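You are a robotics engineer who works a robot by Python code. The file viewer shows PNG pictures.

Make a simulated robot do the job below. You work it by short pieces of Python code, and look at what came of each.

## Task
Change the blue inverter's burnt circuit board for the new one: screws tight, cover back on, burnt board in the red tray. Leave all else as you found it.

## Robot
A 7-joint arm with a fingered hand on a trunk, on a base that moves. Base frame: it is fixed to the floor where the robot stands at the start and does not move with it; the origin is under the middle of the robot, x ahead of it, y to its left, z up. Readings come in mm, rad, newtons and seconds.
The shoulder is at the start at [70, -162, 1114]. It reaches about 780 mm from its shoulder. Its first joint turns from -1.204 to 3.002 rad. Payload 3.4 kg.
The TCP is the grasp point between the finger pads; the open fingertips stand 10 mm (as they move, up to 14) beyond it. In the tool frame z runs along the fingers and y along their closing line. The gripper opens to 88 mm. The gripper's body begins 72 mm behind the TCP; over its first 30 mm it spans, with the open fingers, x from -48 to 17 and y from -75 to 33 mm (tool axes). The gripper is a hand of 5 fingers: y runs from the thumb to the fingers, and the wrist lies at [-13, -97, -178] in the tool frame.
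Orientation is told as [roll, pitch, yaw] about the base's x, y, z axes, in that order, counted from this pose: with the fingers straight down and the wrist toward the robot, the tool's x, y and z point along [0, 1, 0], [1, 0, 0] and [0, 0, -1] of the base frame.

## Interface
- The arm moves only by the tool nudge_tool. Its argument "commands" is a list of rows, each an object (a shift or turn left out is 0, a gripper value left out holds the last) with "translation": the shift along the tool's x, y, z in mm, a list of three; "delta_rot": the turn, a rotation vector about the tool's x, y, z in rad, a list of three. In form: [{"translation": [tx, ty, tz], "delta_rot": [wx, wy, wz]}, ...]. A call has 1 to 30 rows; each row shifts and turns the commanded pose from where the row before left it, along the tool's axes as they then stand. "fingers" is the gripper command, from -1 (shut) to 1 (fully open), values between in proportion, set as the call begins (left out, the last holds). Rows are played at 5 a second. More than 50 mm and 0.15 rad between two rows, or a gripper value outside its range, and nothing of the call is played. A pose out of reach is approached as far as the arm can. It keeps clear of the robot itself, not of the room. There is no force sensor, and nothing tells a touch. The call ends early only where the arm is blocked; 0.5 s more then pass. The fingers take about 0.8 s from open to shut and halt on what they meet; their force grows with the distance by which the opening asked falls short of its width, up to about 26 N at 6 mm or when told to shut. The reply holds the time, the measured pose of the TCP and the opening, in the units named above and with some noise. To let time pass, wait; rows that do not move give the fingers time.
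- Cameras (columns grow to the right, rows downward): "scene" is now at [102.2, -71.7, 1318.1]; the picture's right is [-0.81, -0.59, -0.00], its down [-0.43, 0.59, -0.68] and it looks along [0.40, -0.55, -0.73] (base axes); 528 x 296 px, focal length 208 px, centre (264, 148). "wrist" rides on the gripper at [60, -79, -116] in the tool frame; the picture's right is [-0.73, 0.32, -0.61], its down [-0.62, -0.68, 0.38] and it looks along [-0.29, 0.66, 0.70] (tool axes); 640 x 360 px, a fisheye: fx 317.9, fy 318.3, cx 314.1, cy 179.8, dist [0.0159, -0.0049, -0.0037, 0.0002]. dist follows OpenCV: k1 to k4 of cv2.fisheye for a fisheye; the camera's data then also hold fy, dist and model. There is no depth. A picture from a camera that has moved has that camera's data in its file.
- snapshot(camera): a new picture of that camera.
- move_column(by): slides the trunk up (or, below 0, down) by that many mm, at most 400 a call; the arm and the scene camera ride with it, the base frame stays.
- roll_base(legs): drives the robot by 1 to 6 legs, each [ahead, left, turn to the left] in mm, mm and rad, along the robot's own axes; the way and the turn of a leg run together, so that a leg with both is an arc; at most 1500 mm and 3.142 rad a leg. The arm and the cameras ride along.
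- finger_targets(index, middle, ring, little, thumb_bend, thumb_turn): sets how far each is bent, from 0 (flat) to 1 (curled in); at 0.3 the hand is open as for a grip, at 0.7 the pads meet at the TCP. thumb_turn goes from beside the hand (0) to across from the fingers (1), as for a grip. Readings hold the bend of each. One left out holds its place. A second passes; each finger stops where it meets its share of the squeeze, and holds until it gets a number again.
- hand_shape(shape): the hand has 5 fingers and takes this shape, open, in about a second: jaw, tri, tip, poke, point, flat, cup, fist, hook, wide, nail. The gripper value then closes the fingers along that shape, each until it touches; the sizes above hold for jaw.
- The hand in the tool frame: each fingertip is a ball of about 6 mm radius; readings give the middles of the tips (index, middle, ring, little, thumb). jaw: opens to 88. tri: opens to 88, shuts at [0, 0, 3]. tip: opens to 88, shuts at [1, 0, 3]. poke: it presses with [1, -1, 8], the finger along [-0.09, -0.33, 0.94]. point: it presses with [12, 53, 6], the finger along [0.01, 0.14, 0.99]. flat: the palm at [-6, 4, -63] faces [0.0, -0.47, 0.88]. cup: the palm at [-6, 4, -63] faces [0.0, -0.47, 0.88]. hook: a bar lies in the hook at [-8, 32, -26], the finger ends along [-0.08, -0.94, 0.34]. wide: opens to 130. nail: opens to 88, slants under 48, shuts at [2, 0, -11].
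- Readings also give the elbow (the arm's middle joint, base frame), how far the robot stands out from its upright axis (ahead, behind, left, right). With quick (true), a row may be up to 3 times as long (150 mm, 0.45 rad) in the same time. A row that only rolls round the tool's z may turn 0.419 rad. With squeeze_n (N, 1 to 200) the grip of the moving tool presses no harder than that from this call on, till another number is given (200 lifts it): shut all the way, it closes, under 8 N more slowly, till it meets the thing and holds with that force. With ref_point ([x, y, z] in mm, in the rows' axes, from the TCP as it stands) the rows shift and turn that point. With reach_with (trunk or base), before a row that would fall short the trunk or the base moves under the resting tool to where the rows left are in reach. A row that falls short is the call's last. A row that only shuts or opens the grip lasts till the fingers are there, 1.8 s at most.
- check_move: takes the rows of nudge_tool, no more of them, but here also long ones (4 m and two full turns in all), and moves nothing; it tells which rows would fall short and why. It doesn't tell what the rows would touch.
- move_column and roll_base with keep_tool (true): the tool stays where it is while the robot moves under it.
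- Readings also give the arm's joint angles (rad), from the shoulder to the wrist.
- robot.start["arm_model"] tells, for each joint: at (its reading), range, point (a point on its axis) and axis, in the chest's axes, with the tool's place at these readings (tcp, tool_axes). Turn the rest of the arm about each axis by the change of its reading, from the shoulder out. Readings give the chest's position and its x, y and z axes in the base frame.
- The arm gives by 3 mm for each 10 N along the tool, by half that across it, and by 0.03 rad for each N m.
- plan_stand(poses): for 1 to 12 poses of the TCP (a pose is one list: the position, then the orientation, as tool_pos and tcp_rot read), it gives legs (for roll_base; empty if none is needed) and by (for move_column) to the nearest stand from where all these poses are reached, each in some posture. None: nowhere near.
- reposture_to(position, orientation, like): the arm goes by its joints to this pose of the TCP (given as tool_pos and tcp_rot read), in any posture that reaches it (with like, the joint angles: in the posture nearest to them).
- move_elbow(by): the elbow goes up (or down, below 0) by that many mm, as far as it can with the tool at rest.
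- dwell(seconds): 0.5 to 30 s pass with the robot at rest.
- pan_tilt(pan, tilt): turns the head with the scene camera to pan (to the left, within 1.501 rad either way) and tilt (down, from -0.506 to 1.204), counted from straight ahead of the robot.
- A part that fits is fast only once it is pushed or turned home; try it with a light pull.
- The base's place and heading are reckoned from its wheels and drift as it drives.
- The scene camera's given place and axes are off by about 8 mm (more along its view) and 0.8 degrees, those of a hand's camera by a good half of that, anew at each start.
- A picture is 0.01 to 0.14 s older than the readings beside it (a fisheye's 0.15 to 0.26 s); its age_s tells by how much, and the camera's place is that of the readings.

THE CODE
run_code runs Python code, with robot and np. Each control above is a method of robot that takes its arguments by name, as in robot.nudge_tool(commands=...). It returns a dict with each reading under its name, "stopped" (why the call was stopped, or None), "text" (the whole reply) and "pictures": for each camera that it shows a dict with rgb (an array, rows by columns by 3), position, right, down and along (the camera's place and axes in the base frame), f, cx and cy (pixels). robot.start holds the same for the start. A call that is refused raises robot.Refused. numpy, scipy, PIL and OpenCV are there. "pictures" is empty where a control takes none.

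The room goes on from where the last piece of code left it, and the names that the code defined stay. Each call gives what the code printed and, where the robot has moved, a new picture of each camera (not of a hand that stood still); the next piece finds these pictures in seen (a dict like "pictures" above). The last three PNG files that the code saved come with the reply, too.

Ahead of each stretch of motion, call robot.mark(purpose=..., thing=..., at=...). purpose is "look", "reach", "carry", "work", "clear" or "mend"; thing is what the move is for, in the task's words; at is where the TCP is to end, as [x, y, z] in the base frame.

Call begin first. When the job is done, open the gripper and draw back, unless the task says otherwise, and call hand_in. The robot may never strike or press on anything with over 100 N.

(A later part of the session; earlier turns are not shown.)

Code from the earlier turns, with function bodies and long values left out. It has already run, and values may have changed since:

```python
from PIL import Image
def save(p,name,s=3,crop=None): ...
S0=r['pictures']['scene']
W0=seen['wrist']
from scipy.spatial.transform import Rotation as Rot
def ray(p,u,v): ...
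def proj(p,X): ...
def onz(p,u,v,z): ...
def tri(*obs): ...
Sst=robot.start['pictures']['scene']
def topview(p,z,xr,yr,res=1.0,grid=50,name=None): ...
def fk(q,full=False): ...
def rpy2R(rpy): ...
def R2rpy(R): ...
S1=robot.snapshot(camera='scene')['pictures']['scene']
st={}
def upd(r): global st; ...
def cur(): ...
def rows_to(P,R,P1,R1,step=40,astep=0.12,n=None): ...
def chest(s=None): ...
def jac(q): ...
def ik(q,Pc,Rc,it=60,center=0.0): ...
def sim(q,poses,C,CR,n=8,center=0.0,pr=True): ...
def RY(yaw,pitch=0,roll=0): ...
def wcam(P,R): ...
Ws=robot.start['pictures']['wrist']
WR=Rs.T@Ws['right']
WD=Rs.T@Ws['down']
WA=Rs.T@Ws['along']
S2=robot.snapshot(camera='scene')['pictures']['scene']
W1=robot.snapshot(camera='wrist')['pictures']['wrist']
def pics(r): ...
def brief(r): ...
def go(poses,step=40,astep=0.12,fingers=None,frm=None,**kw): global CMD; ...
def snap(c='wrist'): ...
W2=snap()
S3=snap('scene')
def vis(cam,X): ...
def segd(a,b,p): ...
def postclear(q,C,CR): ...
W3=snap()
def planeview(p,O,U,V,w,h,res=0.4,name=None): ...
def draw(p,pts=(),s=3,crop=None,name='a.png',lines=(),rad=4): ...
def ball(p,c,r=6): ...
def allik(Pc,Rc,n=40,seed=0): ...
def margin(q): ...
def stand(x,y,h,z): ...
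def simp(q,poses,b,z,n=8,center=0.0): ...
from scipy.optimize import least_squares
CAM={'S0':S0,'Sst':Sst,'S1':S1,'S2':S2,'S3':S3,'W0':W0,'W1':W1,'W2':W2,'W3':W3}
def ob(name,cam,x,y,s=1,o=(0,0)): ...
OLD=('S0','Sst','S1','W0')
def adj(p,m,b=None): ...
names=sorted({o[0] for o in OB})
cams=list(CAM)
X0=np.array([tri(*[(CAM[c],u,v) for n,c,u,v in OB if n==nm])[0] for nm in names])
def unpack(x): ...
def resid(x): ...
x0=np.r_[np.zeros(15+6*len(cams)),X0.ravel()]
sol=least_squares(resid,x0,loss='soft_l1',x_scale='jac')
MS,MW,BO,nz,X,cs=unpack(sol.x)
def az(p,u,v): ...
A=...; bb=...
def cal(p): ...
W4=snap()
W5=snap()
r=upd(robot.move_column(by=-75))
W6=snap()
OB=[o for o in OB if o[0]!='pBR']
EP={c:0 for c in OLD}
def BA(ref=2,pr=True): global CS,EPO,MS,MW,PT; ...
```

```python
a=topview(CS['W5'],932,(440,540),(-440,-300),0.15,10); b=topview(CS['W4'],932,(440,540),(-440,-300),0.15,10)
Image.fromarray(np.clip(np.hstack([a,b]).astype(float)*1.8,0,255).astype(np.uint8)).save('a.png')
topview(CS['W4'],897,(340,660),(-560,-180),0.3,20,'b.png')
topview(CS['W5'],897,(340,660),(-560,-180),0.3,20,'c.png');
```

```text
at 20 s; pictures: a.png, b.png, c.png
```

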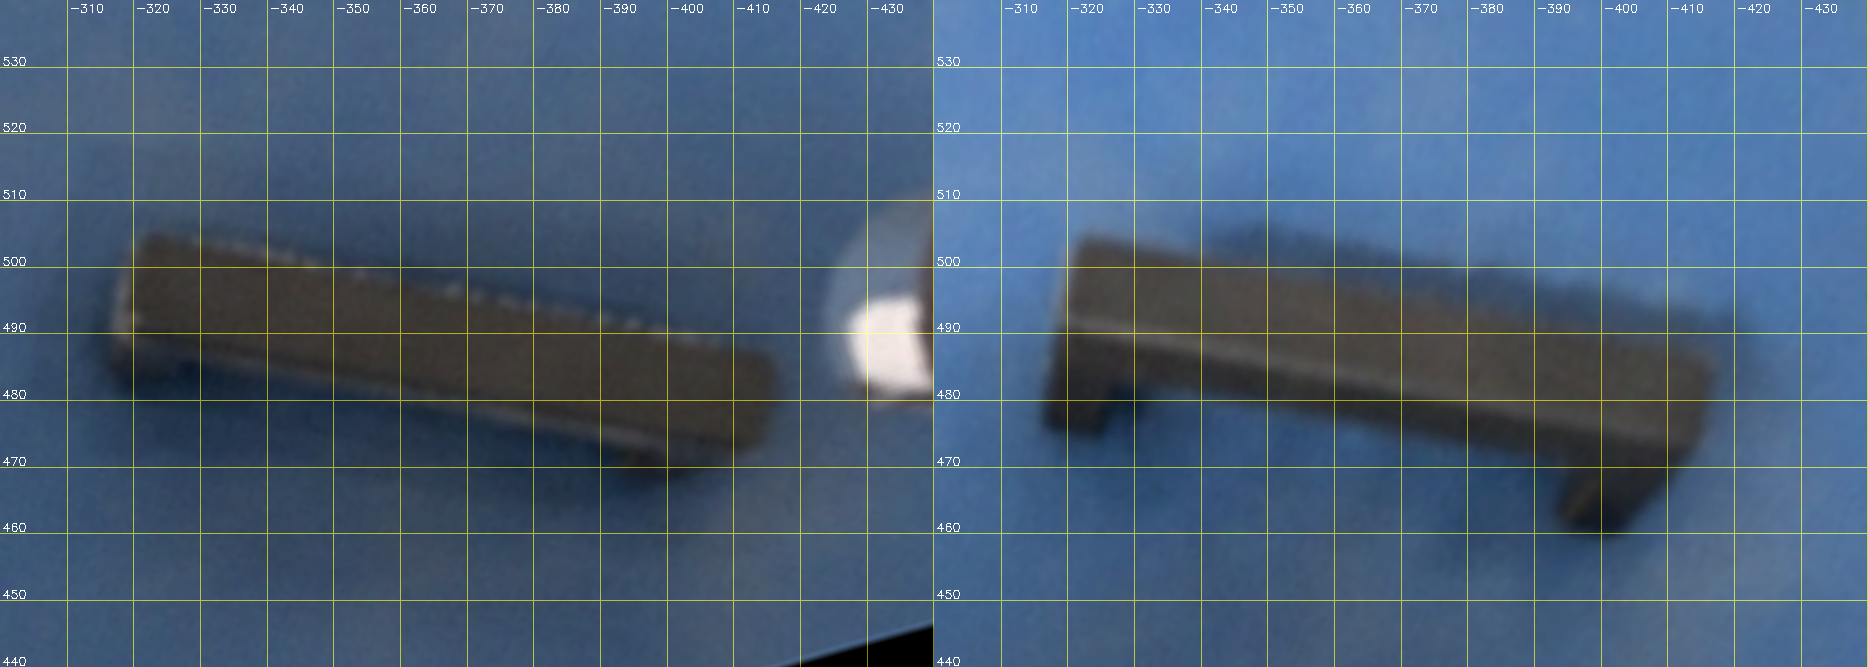

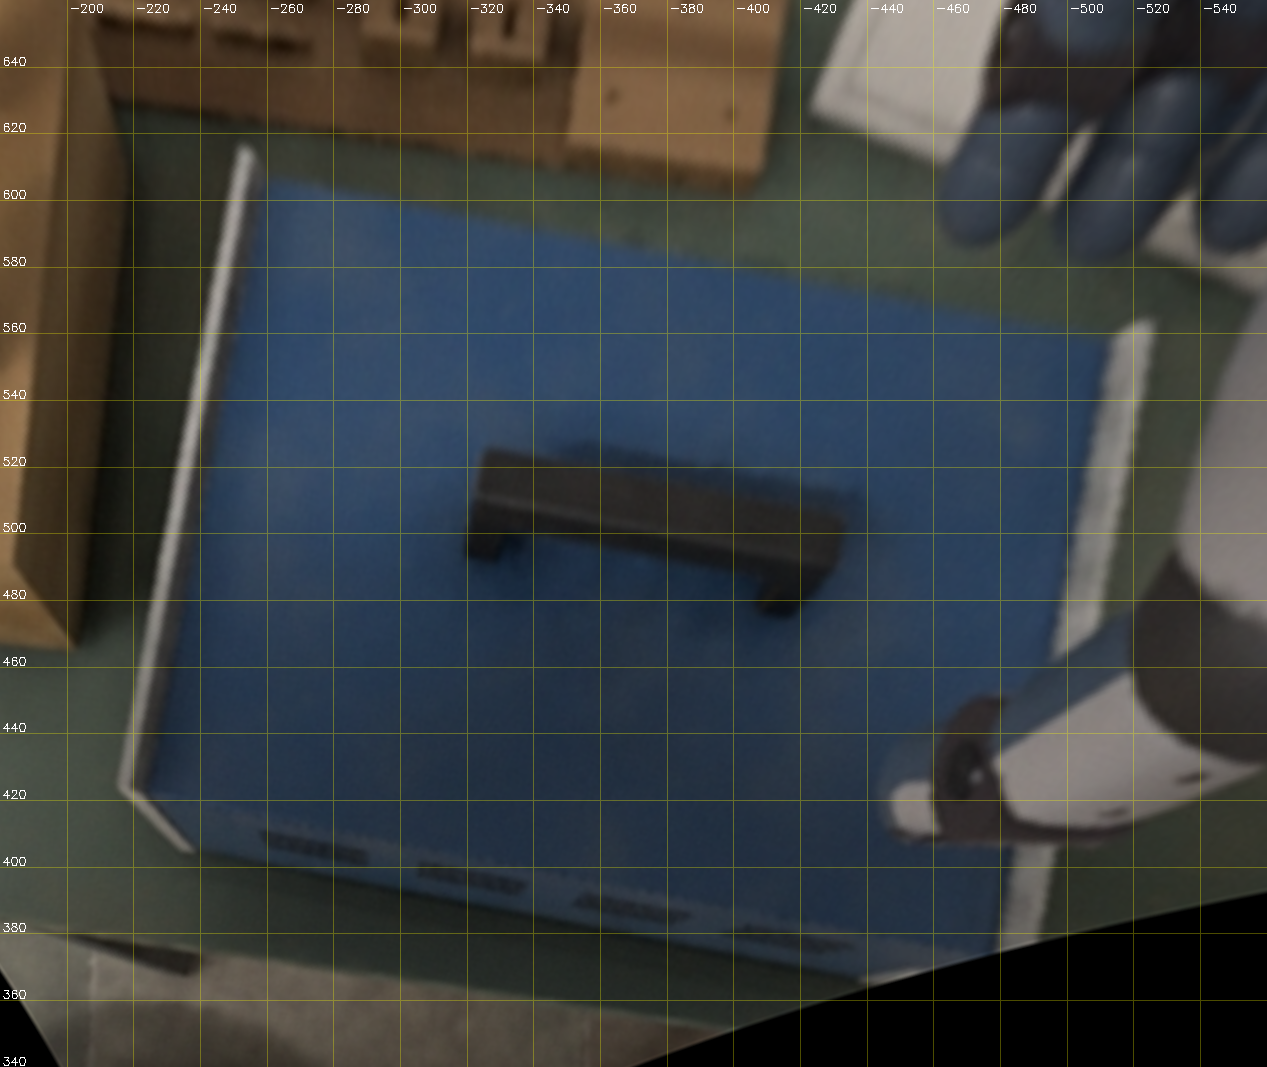

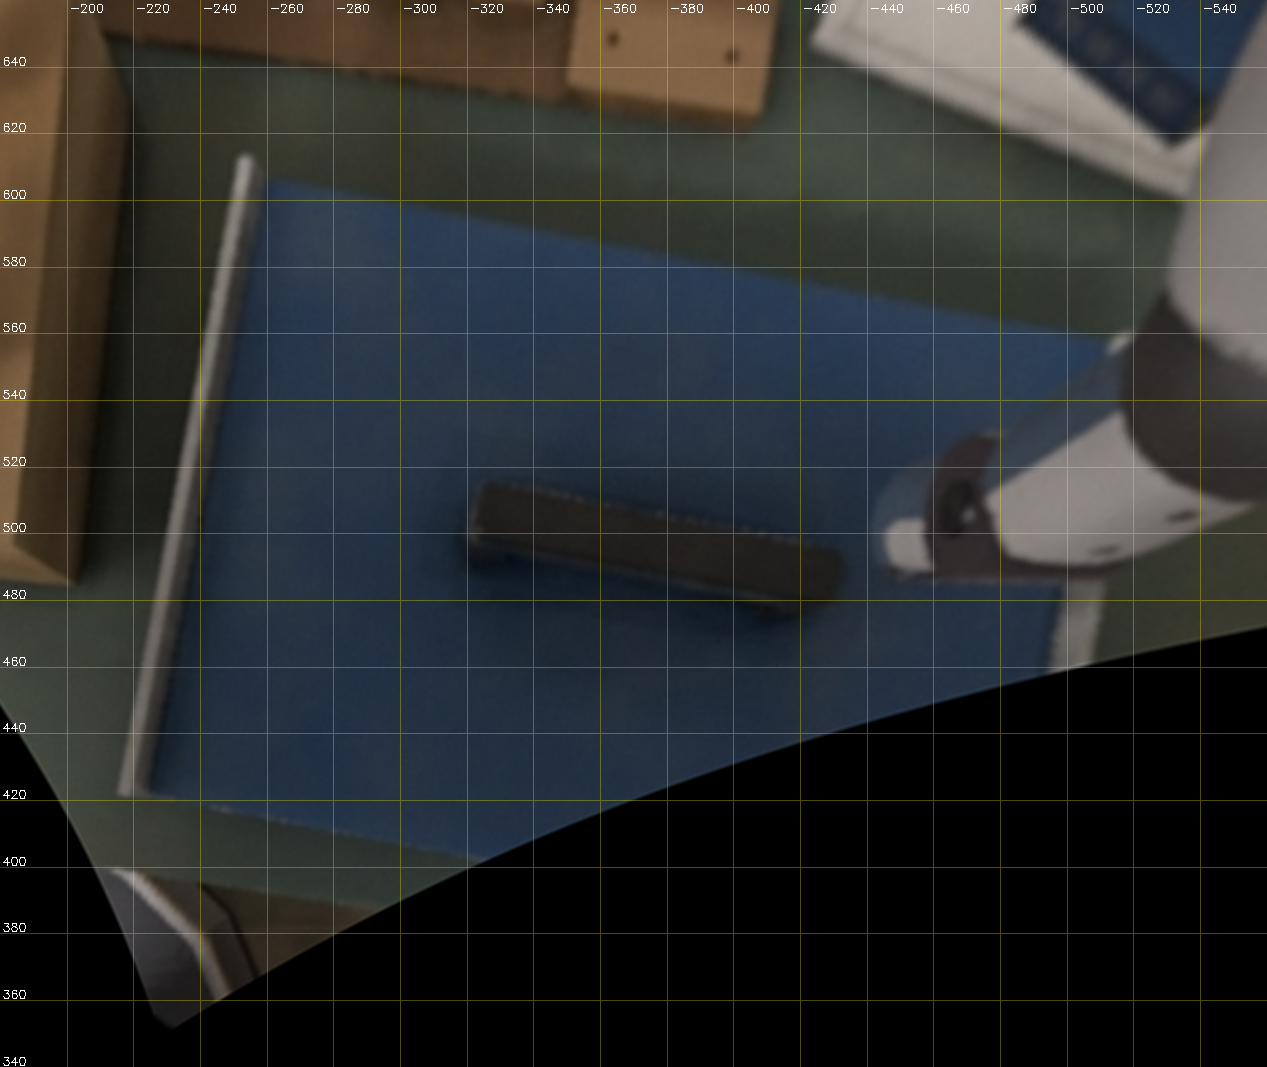

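```python
P,R=W6['tcp']; tips=[P+R@np.array(t) for t in st['fingertips']]; print(st['fingertips'])
Wc=cal(W6); print(R.T@(Wc['position']-P))
draw(Wc,tips,6,(240,150,420,350),'a.png',[ball(Wc,t) for t in tips])
C,CR=chest(); q=np.array(st['joint angles'])
YI=-0.19
q1=simp(q,[('handle',[488.5,-367,927],RY(YI)),('up',[488.5,-367,1040],RY(YI)),('mid',[500,-500,1040],RY(YI-0.7)),('over',[462,-640,1040],RY(-1.76)),('down',[462,-640,915],RY(-1.76))],(127,88,0.004),C[2])
P,R=cur()
rows=rows_to(P,R,[488.5,-367,927],RY(YI),n=1)+rows_to(np.array([488.5,-367,927]),RY(YI),[488.5,-367,1040],RY(YI),n=1)+rows_to(np.array([488.5,-367,1040]),RY(YI),[462,-640,1040],RY(-1.76),n=6)+rows_to(np.array([462,-640,1040]),RY(-1.76),[462,-640,915],RY(-1.76),n=2)
print(robot.check_move(commands=rows)['text'])
```

```text
[[6.1, 34.0, 2.5], [-8.9, 35.7, 3.3], [-22.2, 35.4, 0.0], [-36.0, 35.9, -10.9], [-0.1, -35.0, 2.0]]
[  60.935  -74.379 -115.693]
   handle q [ 1.82  1.82 -2.26  1.93 -2.19  0.61 -2.51] elb [ 151. -377. 1210.] err 0.0 0.0 post 148
   up q [ 1.87  1.9  -1.86  2.04 -1.9   1.01 -2.73] elb [ 129. -373. 1210.] err 0.0 0.0 post 148
   mid q [ 1.88  1.76 -1.89  1.65 -2.13  1.13 -2.22] elb [ 172. -381. 1222.] err 0.0 0.0 post 113
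   over q [ 1.8   1.43 -1.98  0.85 -2.05  1.23 -1.83] elb [ 268. -374. 1245.] err 0.0 0.0 post 96
   down q [ 1.3   1.24 -2.07  0.58 -1.67  0.85 -1.75] elb [ 313. -356. 1195.] err 0.0 0.0 post 106
every row is in reach
fingertips at the last pose, as now bent (base frame): [[460.0, -674.0, 912.0], [446.0, -672.0, 912.0], [433.0, -670.0, 915.0], [419.0, -669.0, 927.0], [468.0, -605.0, 913.0]]
at 20 s; pictures: scene, wrist, a.png
```

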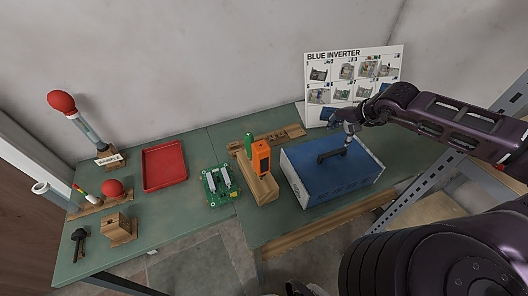

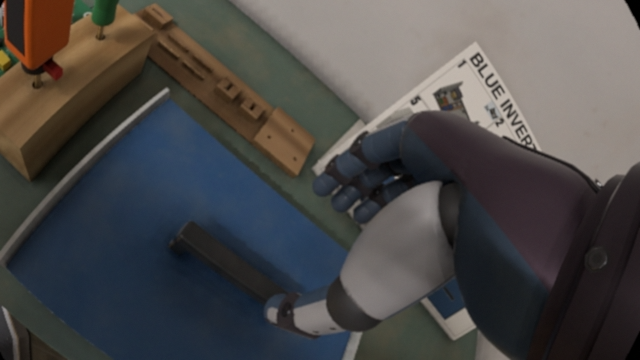

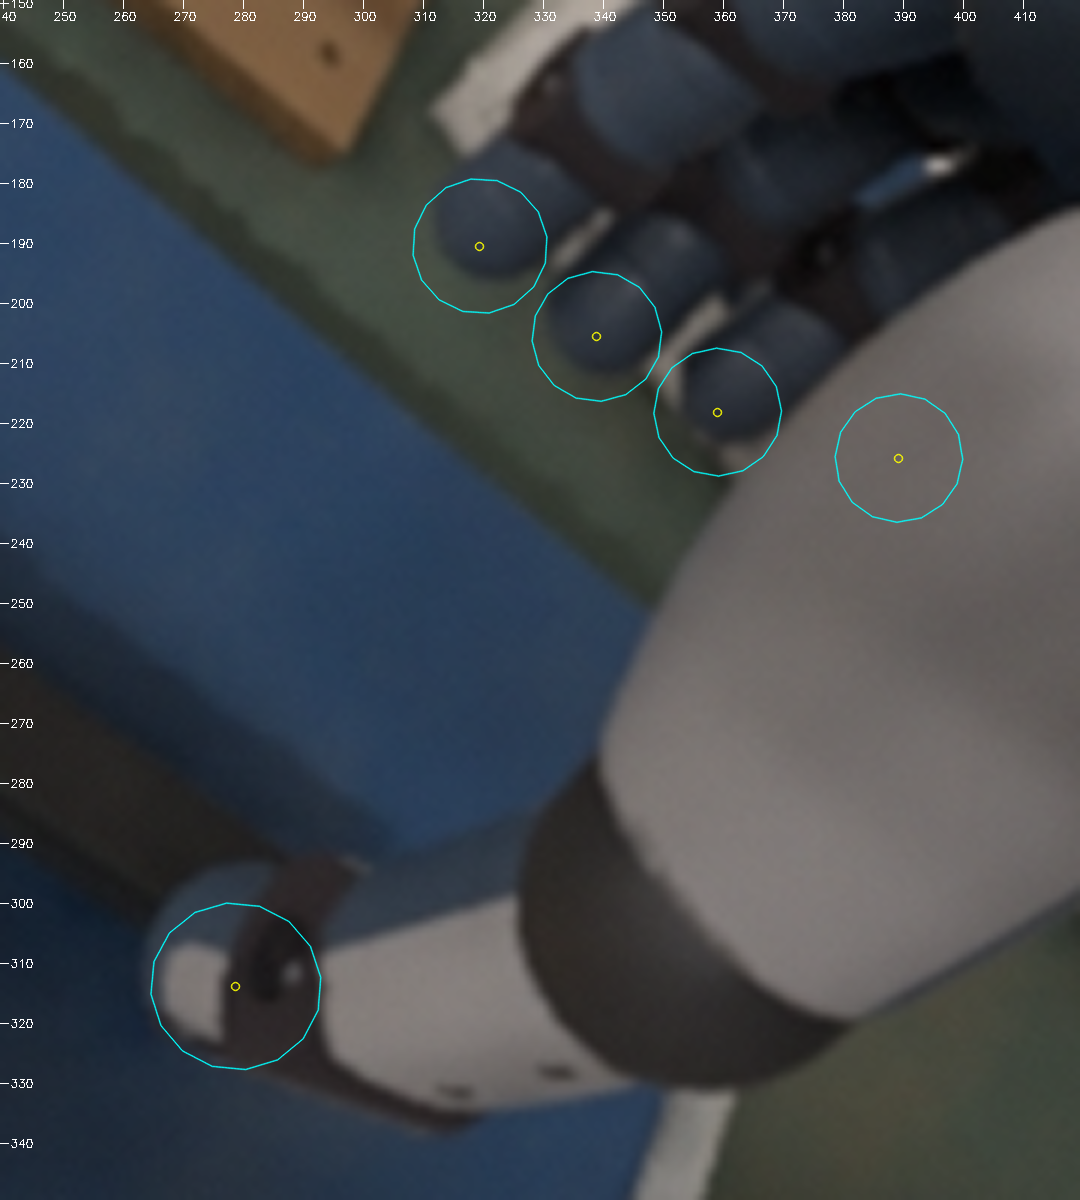

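```python
print(Ws['position'],W0['position'],Ws['along'],W0['along'])
print(W6['position'],seen['wrist']['position'],W6['along'],seen['wrist']['along'])
for W in (W2,W3,W4,W5,W6):
    P,R=W['tcp']; Rc=np.stack([W['right'],W['down'],W['along']],1)
    print(R.T@(W['position']-P), Rot.from_matrix(np.stack([WR,WD,WA],1).T@R.T@Rc).as_rotvec())
r=robot.check_move(commands=[{'translation':[0,0,0]}]); print(r['text'])
print(st['text'])
```

```text
[ 338.7   26.4 1073.2] [ 338.9   26.1 1073. ] [ 0.656 -0.287 -0.698] [ 0.656 -0.286 -0.699]
[ 424.7 -296.9 1115.9] [ 424.7 -296.9 1115.9] [ 0.603 -0.392 -0.695] [ 0.603 -0.392 -0.695]
[  59.636  -78.249 -117.019] [-0.002 -0.     0.002]
[  59.964  -78.79  -114.559] [-0.    -0.001 -0.001]
[  61.426  -77.034 -114.764] [-0.001 -0.    -0.003]
[  61.37   -76.563 -114.963] [-0.002 -0.    -0.002]
[  59.133  -76.595 -114.672] [-0.001 -0.    -0.001]
every row is in reach
fingertips at the last pose, as now bent (base frame): [[525.0, -368.0, 998.0], [524.0, -382.0, 998.0], [521.0, -395.0, 1001.0], [521.0, -409.0, 1012.0], [456.0, -361.0, 999.0]]
time_s: 19.8
tool_pos: [491.0, -367.5, 1001.3]
tcp_rot: [0.004, -0.004, -0.166]
width: 56.8
shape: jaw
bend: [0.44, 0.44, 0.44, 0.44, 0.44, 0.99]
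fingertips: [[6.1, 34.0, 2.5], [-8.9, 35.7, 3.3], [-22.2, 35.4, 0.0], [-36.0, 35.9, -10.9], [-0.1, -35.0, 2.0]]
joint angles: [1.847, 1.885, -1.984, 2.016, -1.967, 0.864, -2.714]
elbow: [131.2, -373.8, 1208.2]
trunk travel left (down, up): [-725.0, 215.0]
robot x, y, heading: [126.6, 88.7, 0.004]
stands out: [422.0, 261.0, 261.0, 531.0]
chest position: [126.4, 86.0, 1239.7]
chest axes: [[1.0, 0.0022, 0.0002], [-0.0022, 1.0, 0.003], [-0.0002, -0.003, 1.0]]
head pan, tilt: [-0.548, 0.848]
at 20 s; pictures: scene, wrist
```

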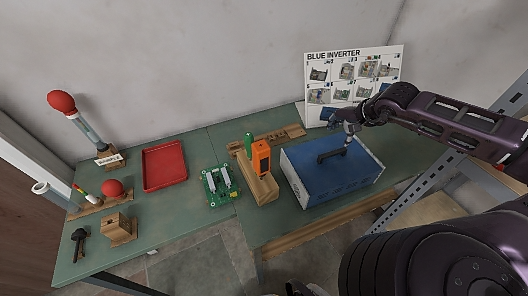

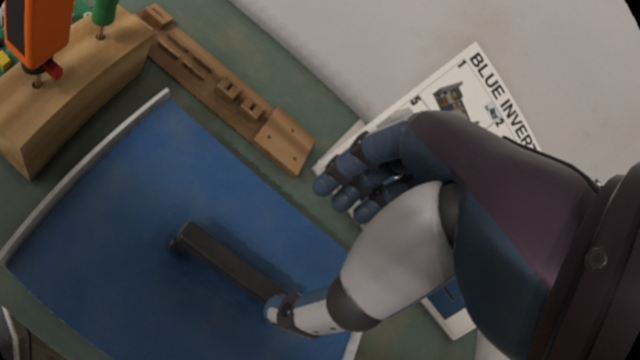

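```python
RCm=Rot.from_matrix([ (W['tcp'][1].T@np.stack([W['right'],W['down'],W['along']],1)) for W in (W2,W3,W4,W5,W6)]).mean().as_matrix()
FT=[([5.3,49.1,2.2],(331.7,166.3)),([-8.6,49.7,3.1],(348.5,183)),([-22.5,50.2,-0.1],(369,195)),([0.3,-50.1,1.2],(266,341.5)),
    ([6.1,34.0,2.5],(322,186.3)),([-8.9,35.7,3.3],(340.7,202)),([-22.2,35.4,0],(362,213.5)),([-0.1,-35,2],(277.5,307.5))]
def toolcam(pos,mw):
    Rc=RCm@Rot.from_rotvec(mw[3:6]).as_matrix()
    return dict(position=np.array(pos,float),right=Rc[:,0],down=Rc[:,1],along=Rc[:,2],f=317.9,fy=318.3,cx=314.1,cy=179.8,dist=W0['dist'],model='fisheye')
def rs(x): 
    c=toolcam(x,MW); return np.concatenate([(proj(c,np.array(a,float))-b)/(1 if a[1]>0 else 4) for a,b in FT]+[(x-(np.array([60,-79,-116])+RCm@MW[:3]))/4])
s=least_squares(rs,[60,-79,-116.]); print(s.x,rs(s.x).round(1)); WPT=s.x
print(np.array([60,-79,-116])+RCm@MW[:3])
```

```text
[  59.65   -75.307 -112.655] [ 0.   1.3 -0.5 -0.  -0.9  0.1  0.3  0.1 -0.  -0.7  0.9 -1.  -0.1  0.3  0.9  0.6 -0.5  0.4  1.1]
[  61.801  -76.782 -117.021]
at 20 s; pictures: none, as the robot has not moved
```

```python
WPT=np.array([60.5,-77,-114.5])
def vtcp(W):
    c=cal(W); Rc=np.stack([c['right'],c['down'],c['along']],1); R=Rc@(RCm@Rot.from_rotvec(MW[3:6]).as_matrix()).T
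    return c['position']-R@WPT,R
print(vtcp(W6)[0])
robot.mark(purpose="reach", thing="inverter cover handle", at=[486.5,-366,926])
CMD=None
r=go([([486.5,-366,945],RY(YI)),([486.5,-366,926],RY(YI),10)])
W7=snap(); print(vtcp(W7)[0],R2rpy(vtcp(W7)[1]))
u=np.array([np.cos(YI),np.sin(YI),0]); v=np.array([-np.sin(YI),np.cos(YI),0]); ez=np.array([0,0,1.])
def rect(c,a,b,u=u,v=v): c=np.array(c,float); return [c+a*u+b*v,c+a*u-b*v,c-a*u-b*v,c-a*u+b*v,c+a*u+b*v]
draw(cal(W7),[],4,(140,100,440,360),'a.png',[rect([488.5,-367,932],7,48.5)]);
```

```text
[ 493.713 -367.526 1002.553]
stop None t 20.9 pos [484.8, -365.8, 926.4] rot [-0.005, 0.001, -0.188] w 56.8 q [1.679, 1.801, -2.145, 1.955, -2.224, 0.588, -2.449] elb [153.2, -377.6, 1218.0]
[ 485.546 -365.448  927.742] [-0.003  0.001 -0.189]
at 21 s; pictures: scene, wrist, a.png
```

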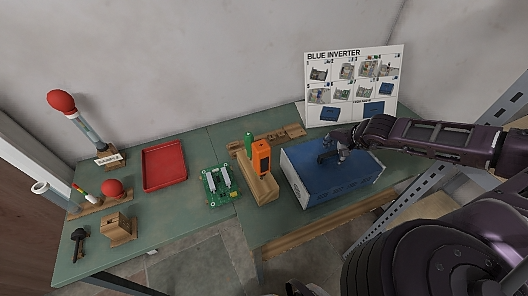

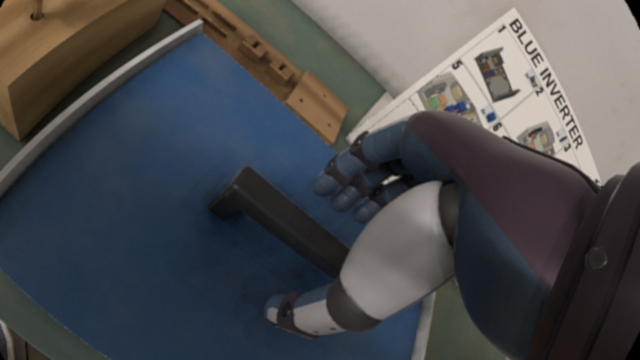

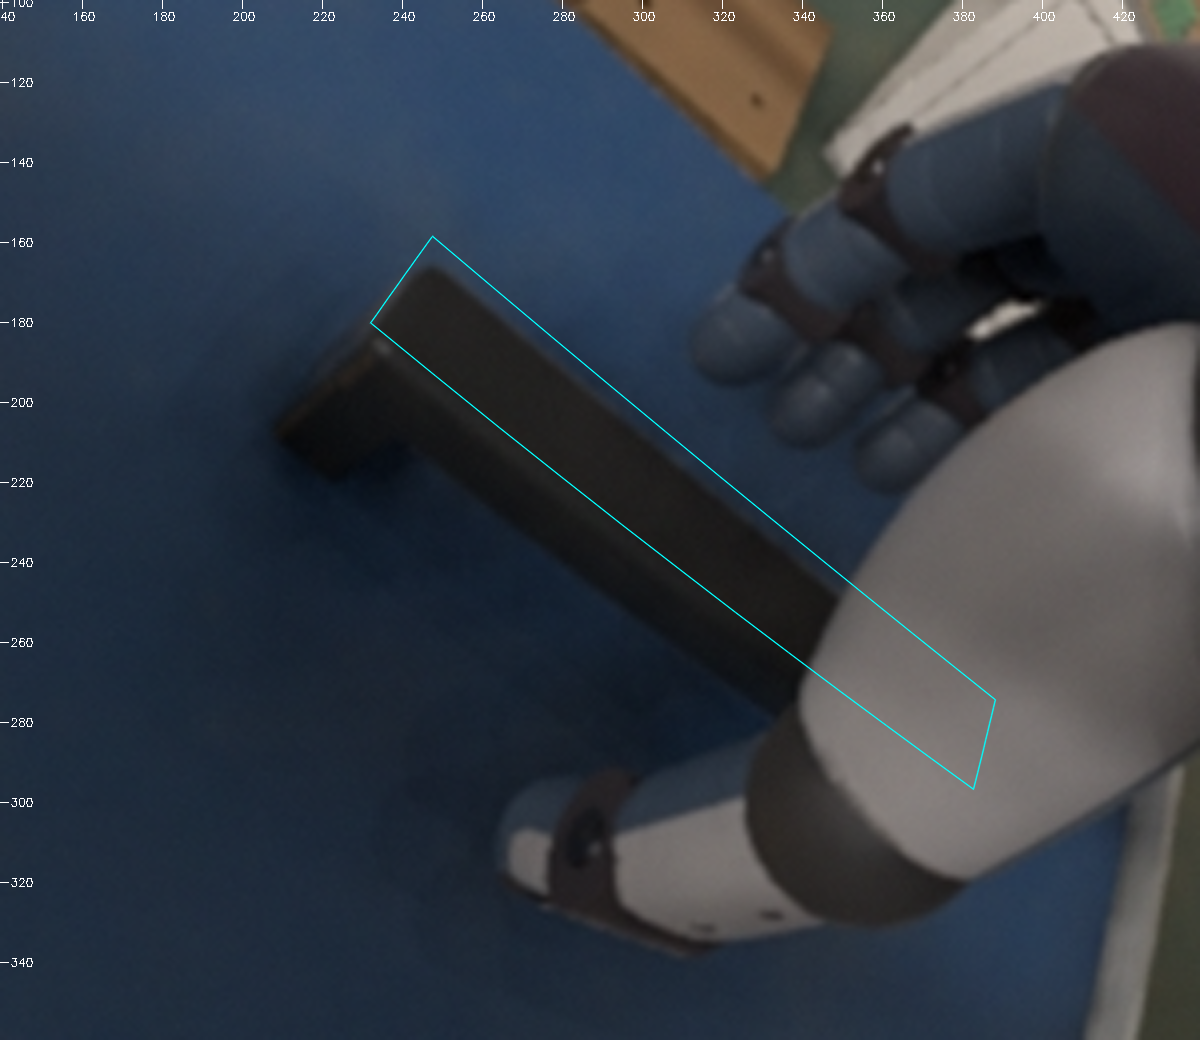

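```python
robot.mark(purpose="carry", thing="inverter cover", at=[486.5,-366,946])
r=upd(robot.nudge_tool(commands=[{'translation':[0,0,0]}],fingers=-1)); brief(r); print(r['fingertips'])
W8=snap(); GRIP_COVER=(np.array(r['tool_pos']),r['tcp_rot'])
r=go([([486.5,-366,946],RY(YI),5)]); print(r['fingertips'])
W9=snap()
save(W8,'a.png',2);save(W9,'b.png',2); save(snap('scene'),'c.png',6,(250,90,430,230))
```

```text
stop None t 23.8 pos [485.3, -365.1, 924.8] rot [-0.004, 0.002, -0.183] w 11.8 q [1.679, 1.801, -2.149, 1.955, -2.224, 0.585, -2.45] elb [153.2, -377.6, 1218.0]
[[3.4, 15.4, 2.7], [-8.8, 15.6, 3.3], [-22.8, 15.3, 0.1], [-35.9, 10.6, -10.1], [-0.6, -8.4, 1.8]]
stop None t 25.1 pos [486.5, -366.7, 946.7] rot [0.002, 0.004, -0.19] w 11.7 q [1.67, 1.827, -2.059, 1.984, -2.147, 0.656, -2.513] elb [143.6, -376.8, 1220.0]
[[3.4, 15.4, 2.7], [-8.8, 15.6, 3.3], [-22.8, 15.3, 0.1], [-35.8, 10.0, -10.3], [-0.6, -8.4, 1.8]]
at 25 s; pictures: scene, wrist, a.png, b.png, c.png
```

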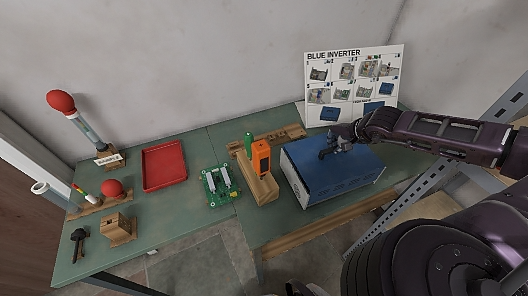

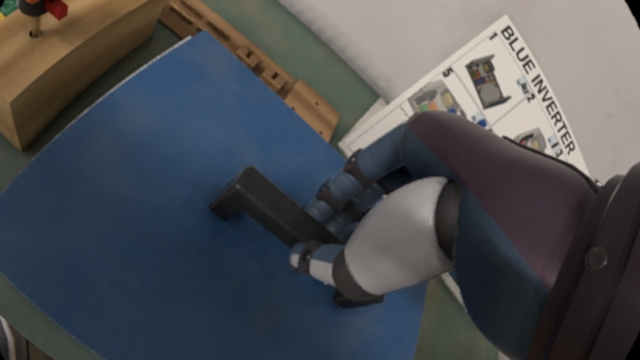

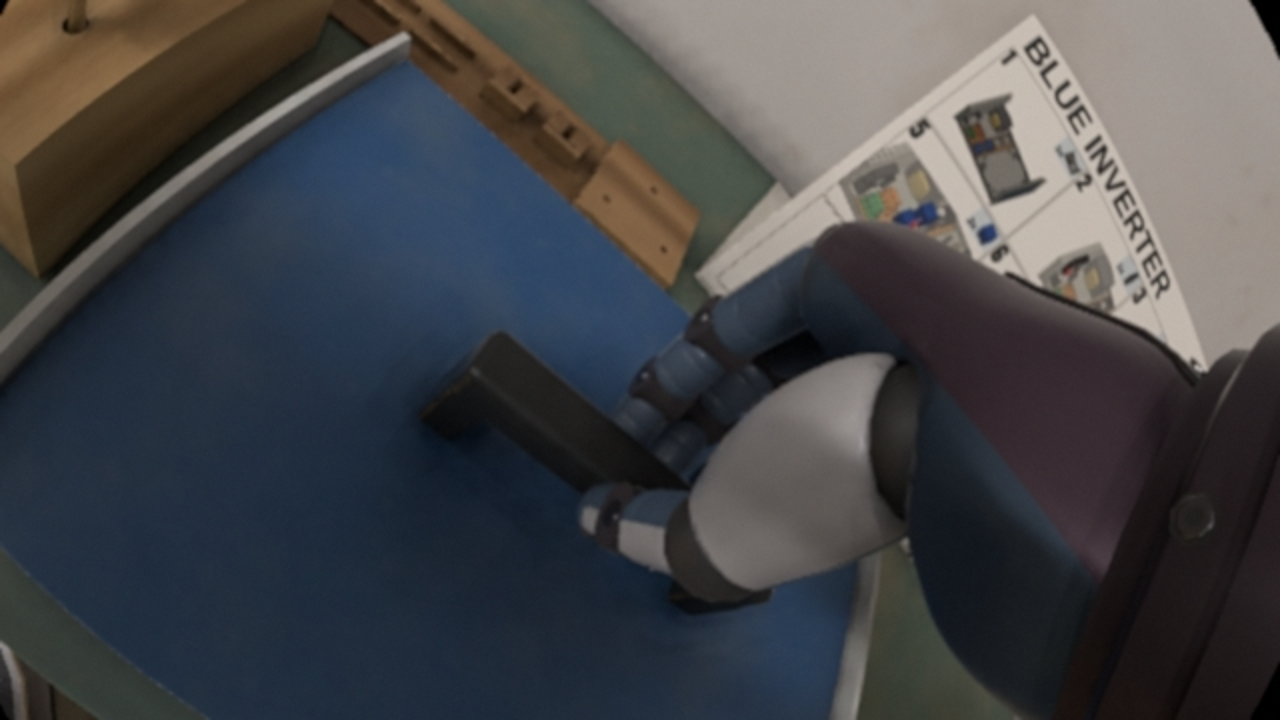

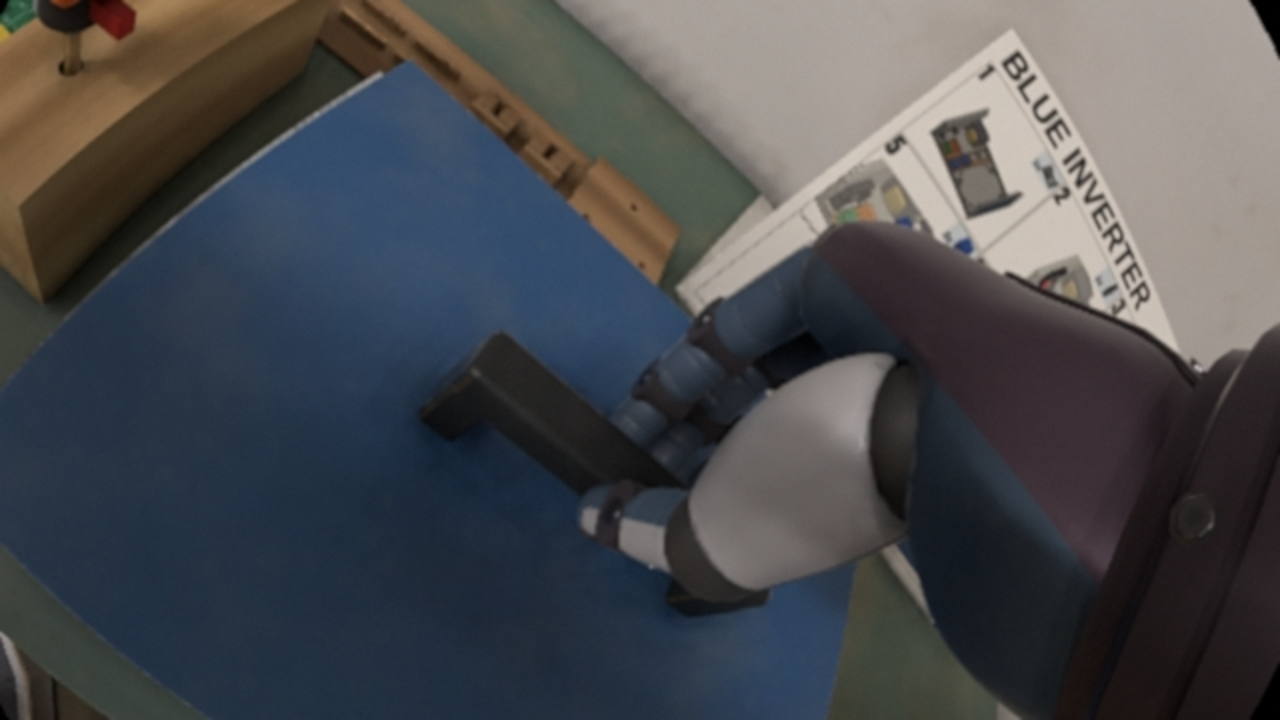

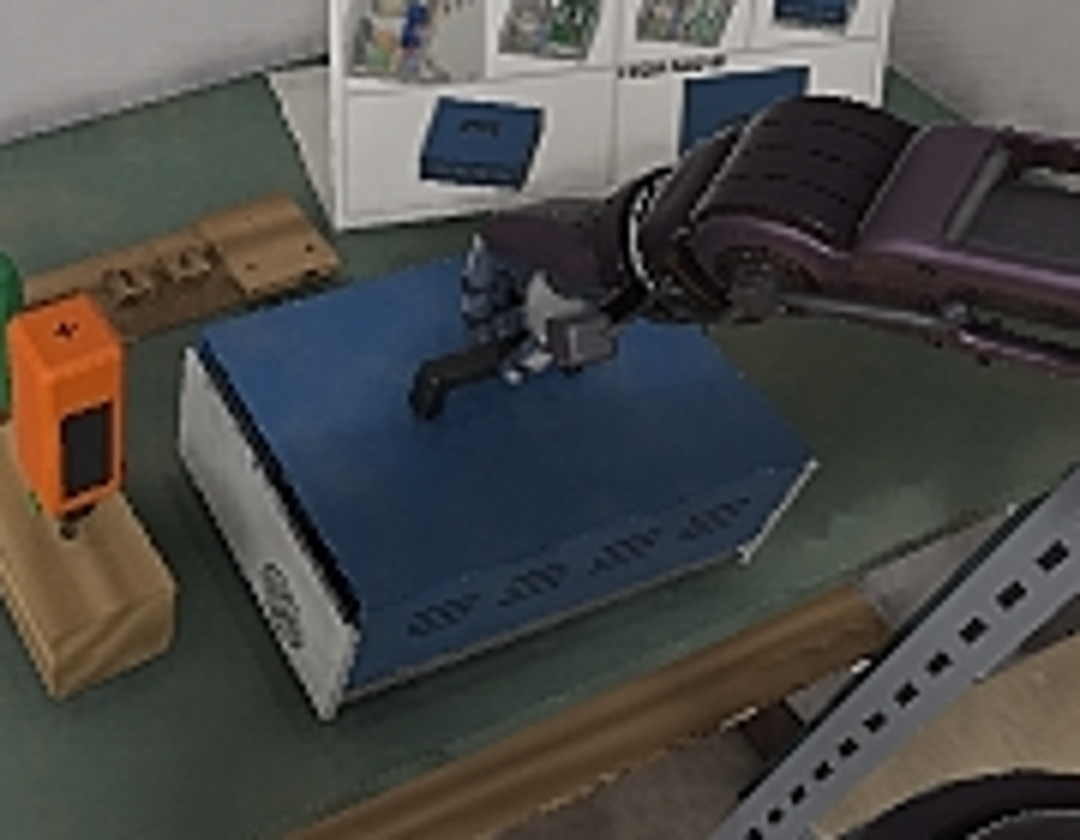

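```python
robot.mark(purpose="carry", thing="inverter cover", at=[460,-634,915])
r=go([([486.5,-366,1040],RY(YI),20)])
S5=snap('scene'); W10=snap()
r=go([([508,-500,1040],RY(YI-0.75))],step=25,astep=0.09)
C,CR=chest(); print('post',postclear(np.array(st['joint angles']),C,CR))
S6=snap('scene')
save(S5,'a.png',6,(250,80,430,230)); save(S6,'b.png',6,(250,70,470,230))
```

```text
stop None t 26.6 pos [486.1, -364.2, 1040.2] rot [-0.002, 0.004, -0.195] w 9.3 q [1.735, 1.895, -1.756, 2.072, -1.902, 0.981, -2.683] elb [125.5, -371.2, 1222.6]
stop None t 29.2 pos [507.5, -499.4, 1042.1] rot [-0.009, -0.003, -0.943] w 7.9 q [1.735, 1.714, -1.772, 1.66, -2.143, 1.157, -2.126] elb [183.7, -381.5, 1231.4]
post 117.27782286789996
at 29 s; pictures: scene, wrist, a.png, b.png
```

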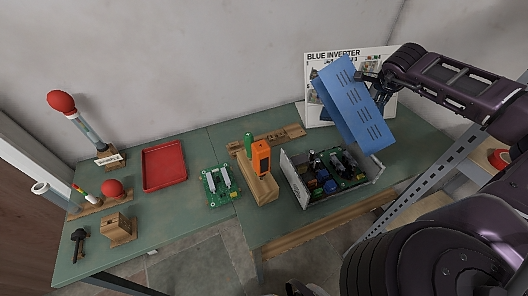

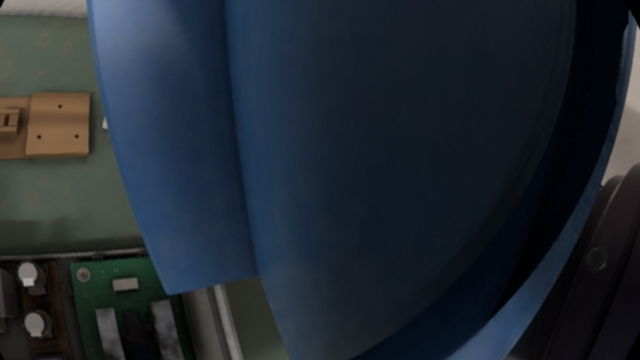

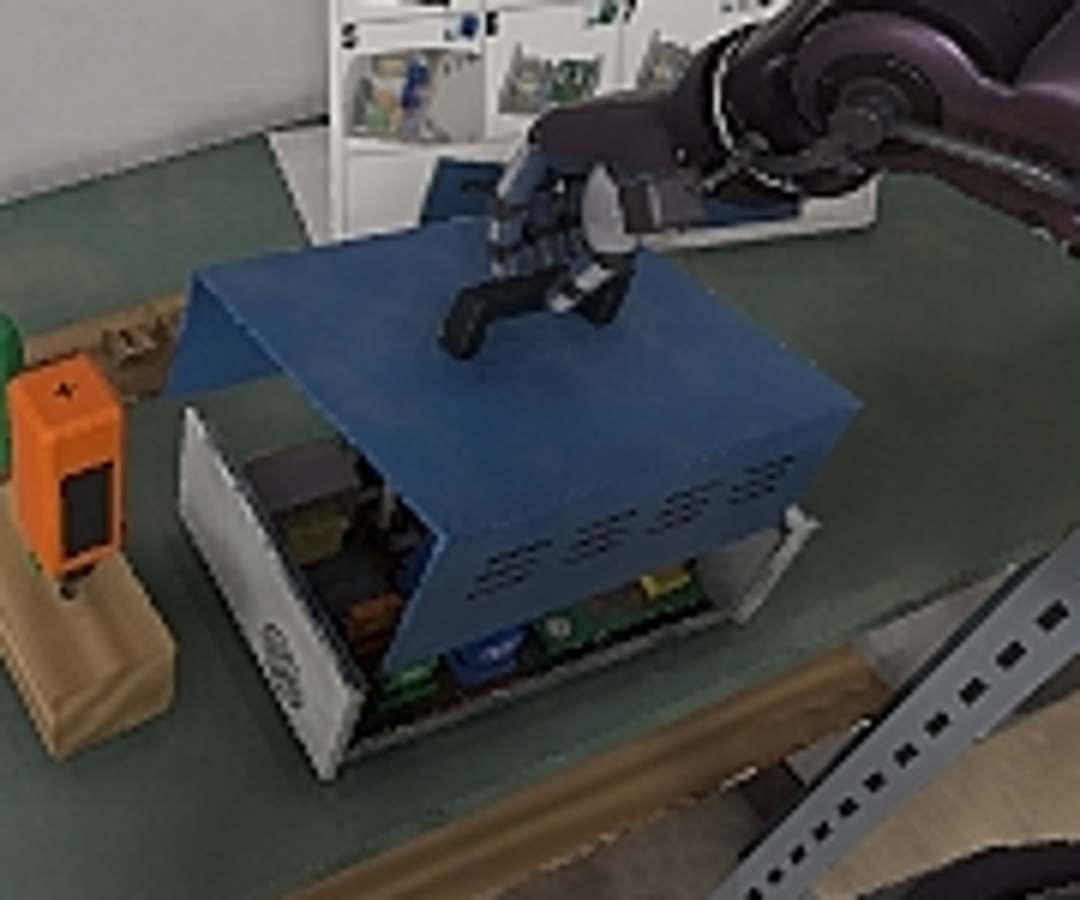

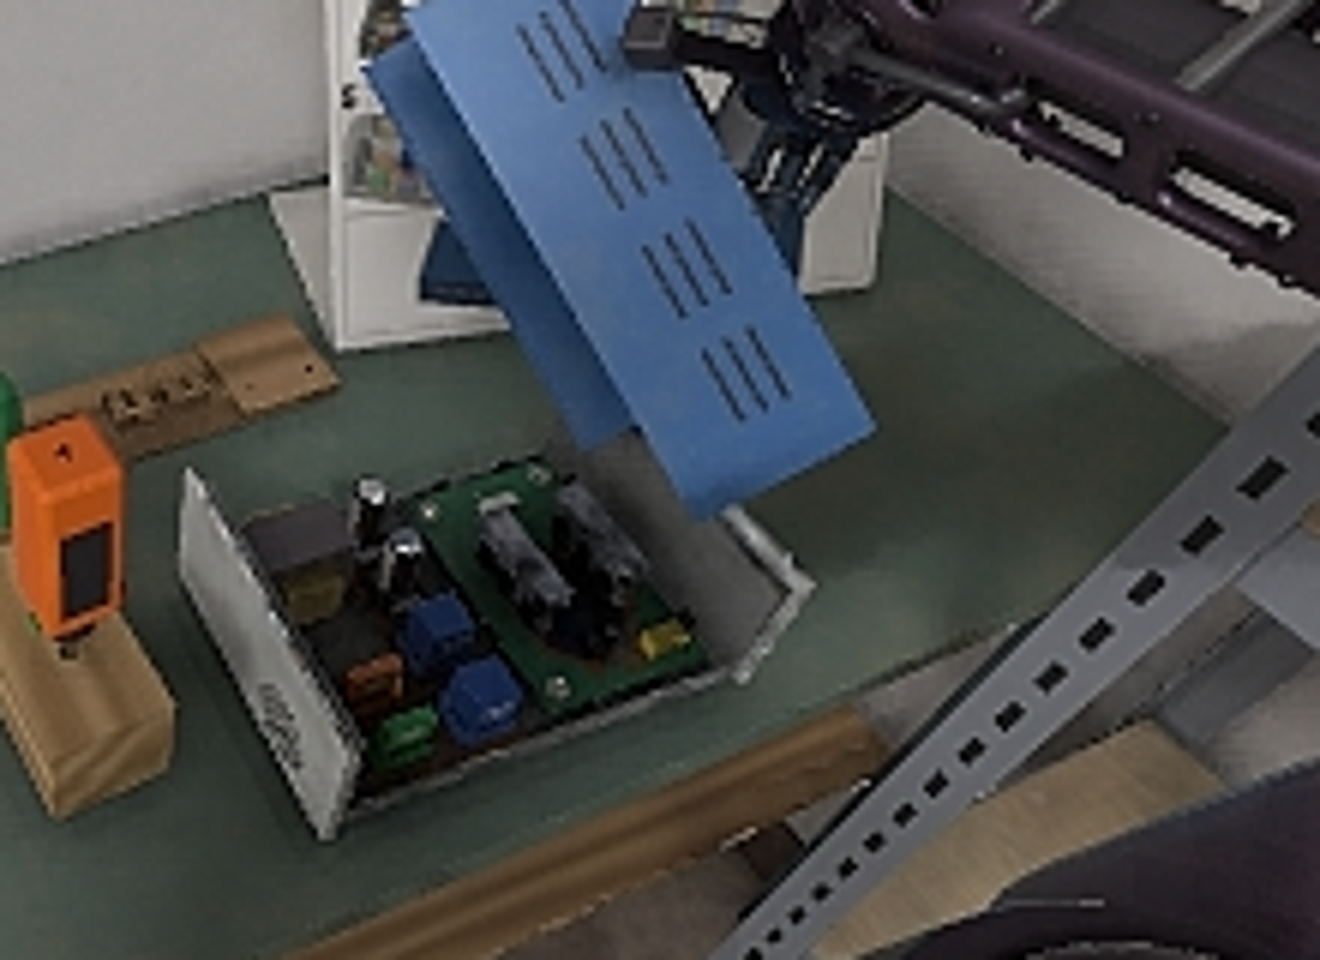

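```python
print(st['text'])
W11=snap(); S7=snap('scene')
save(W10,'a.png',2); save(S7,'b.png',8,(280,40,440,190)); save(W11,'c.png',2)
```

```text
time_s: 29.2
tool_pos: [507.5, -499.4, 1042.1]
tcp_rot: [-0.009, -0.003, -0.943]
width: 7.9
shape: jaw
bend: [0.71, 0.7, 0.71, 0.68, 0.75, 0.94]
fingertips: [[8.7, 6.7, 1.1], [-8.9, 7.0, 1.3], [-23.1, 6.7, -2.1], [-35.3, 9.9, -10.2], [12.5, 3.0, -3.5]]
joint angles: [1.735, 1.714, -1.772, 1.66, -2.143, 1.157, -2.126]
elbow: [183.7, -381.5, 1231.4]
joints allow a turn about the tool's z of: [0.349, -0.524]
trunk travel left (down, up): [-725.0, 215.0]
robot x, y, heading: [126.7, 88.6, 0.004]
stands out: [414.0, 261.0, 261.0, 639.0]
chest position: [126.7, 86.5, 1239.4]
chest axes: [[1.0, 0.0021, 0.0], [-0.0021, 1.0, 0.0031], [0.0, -0.0031, 1.0]]
head pan, tilt: [-0.548, 0.848]
at 29 s; pictures: a.png, b.png, c.png
```

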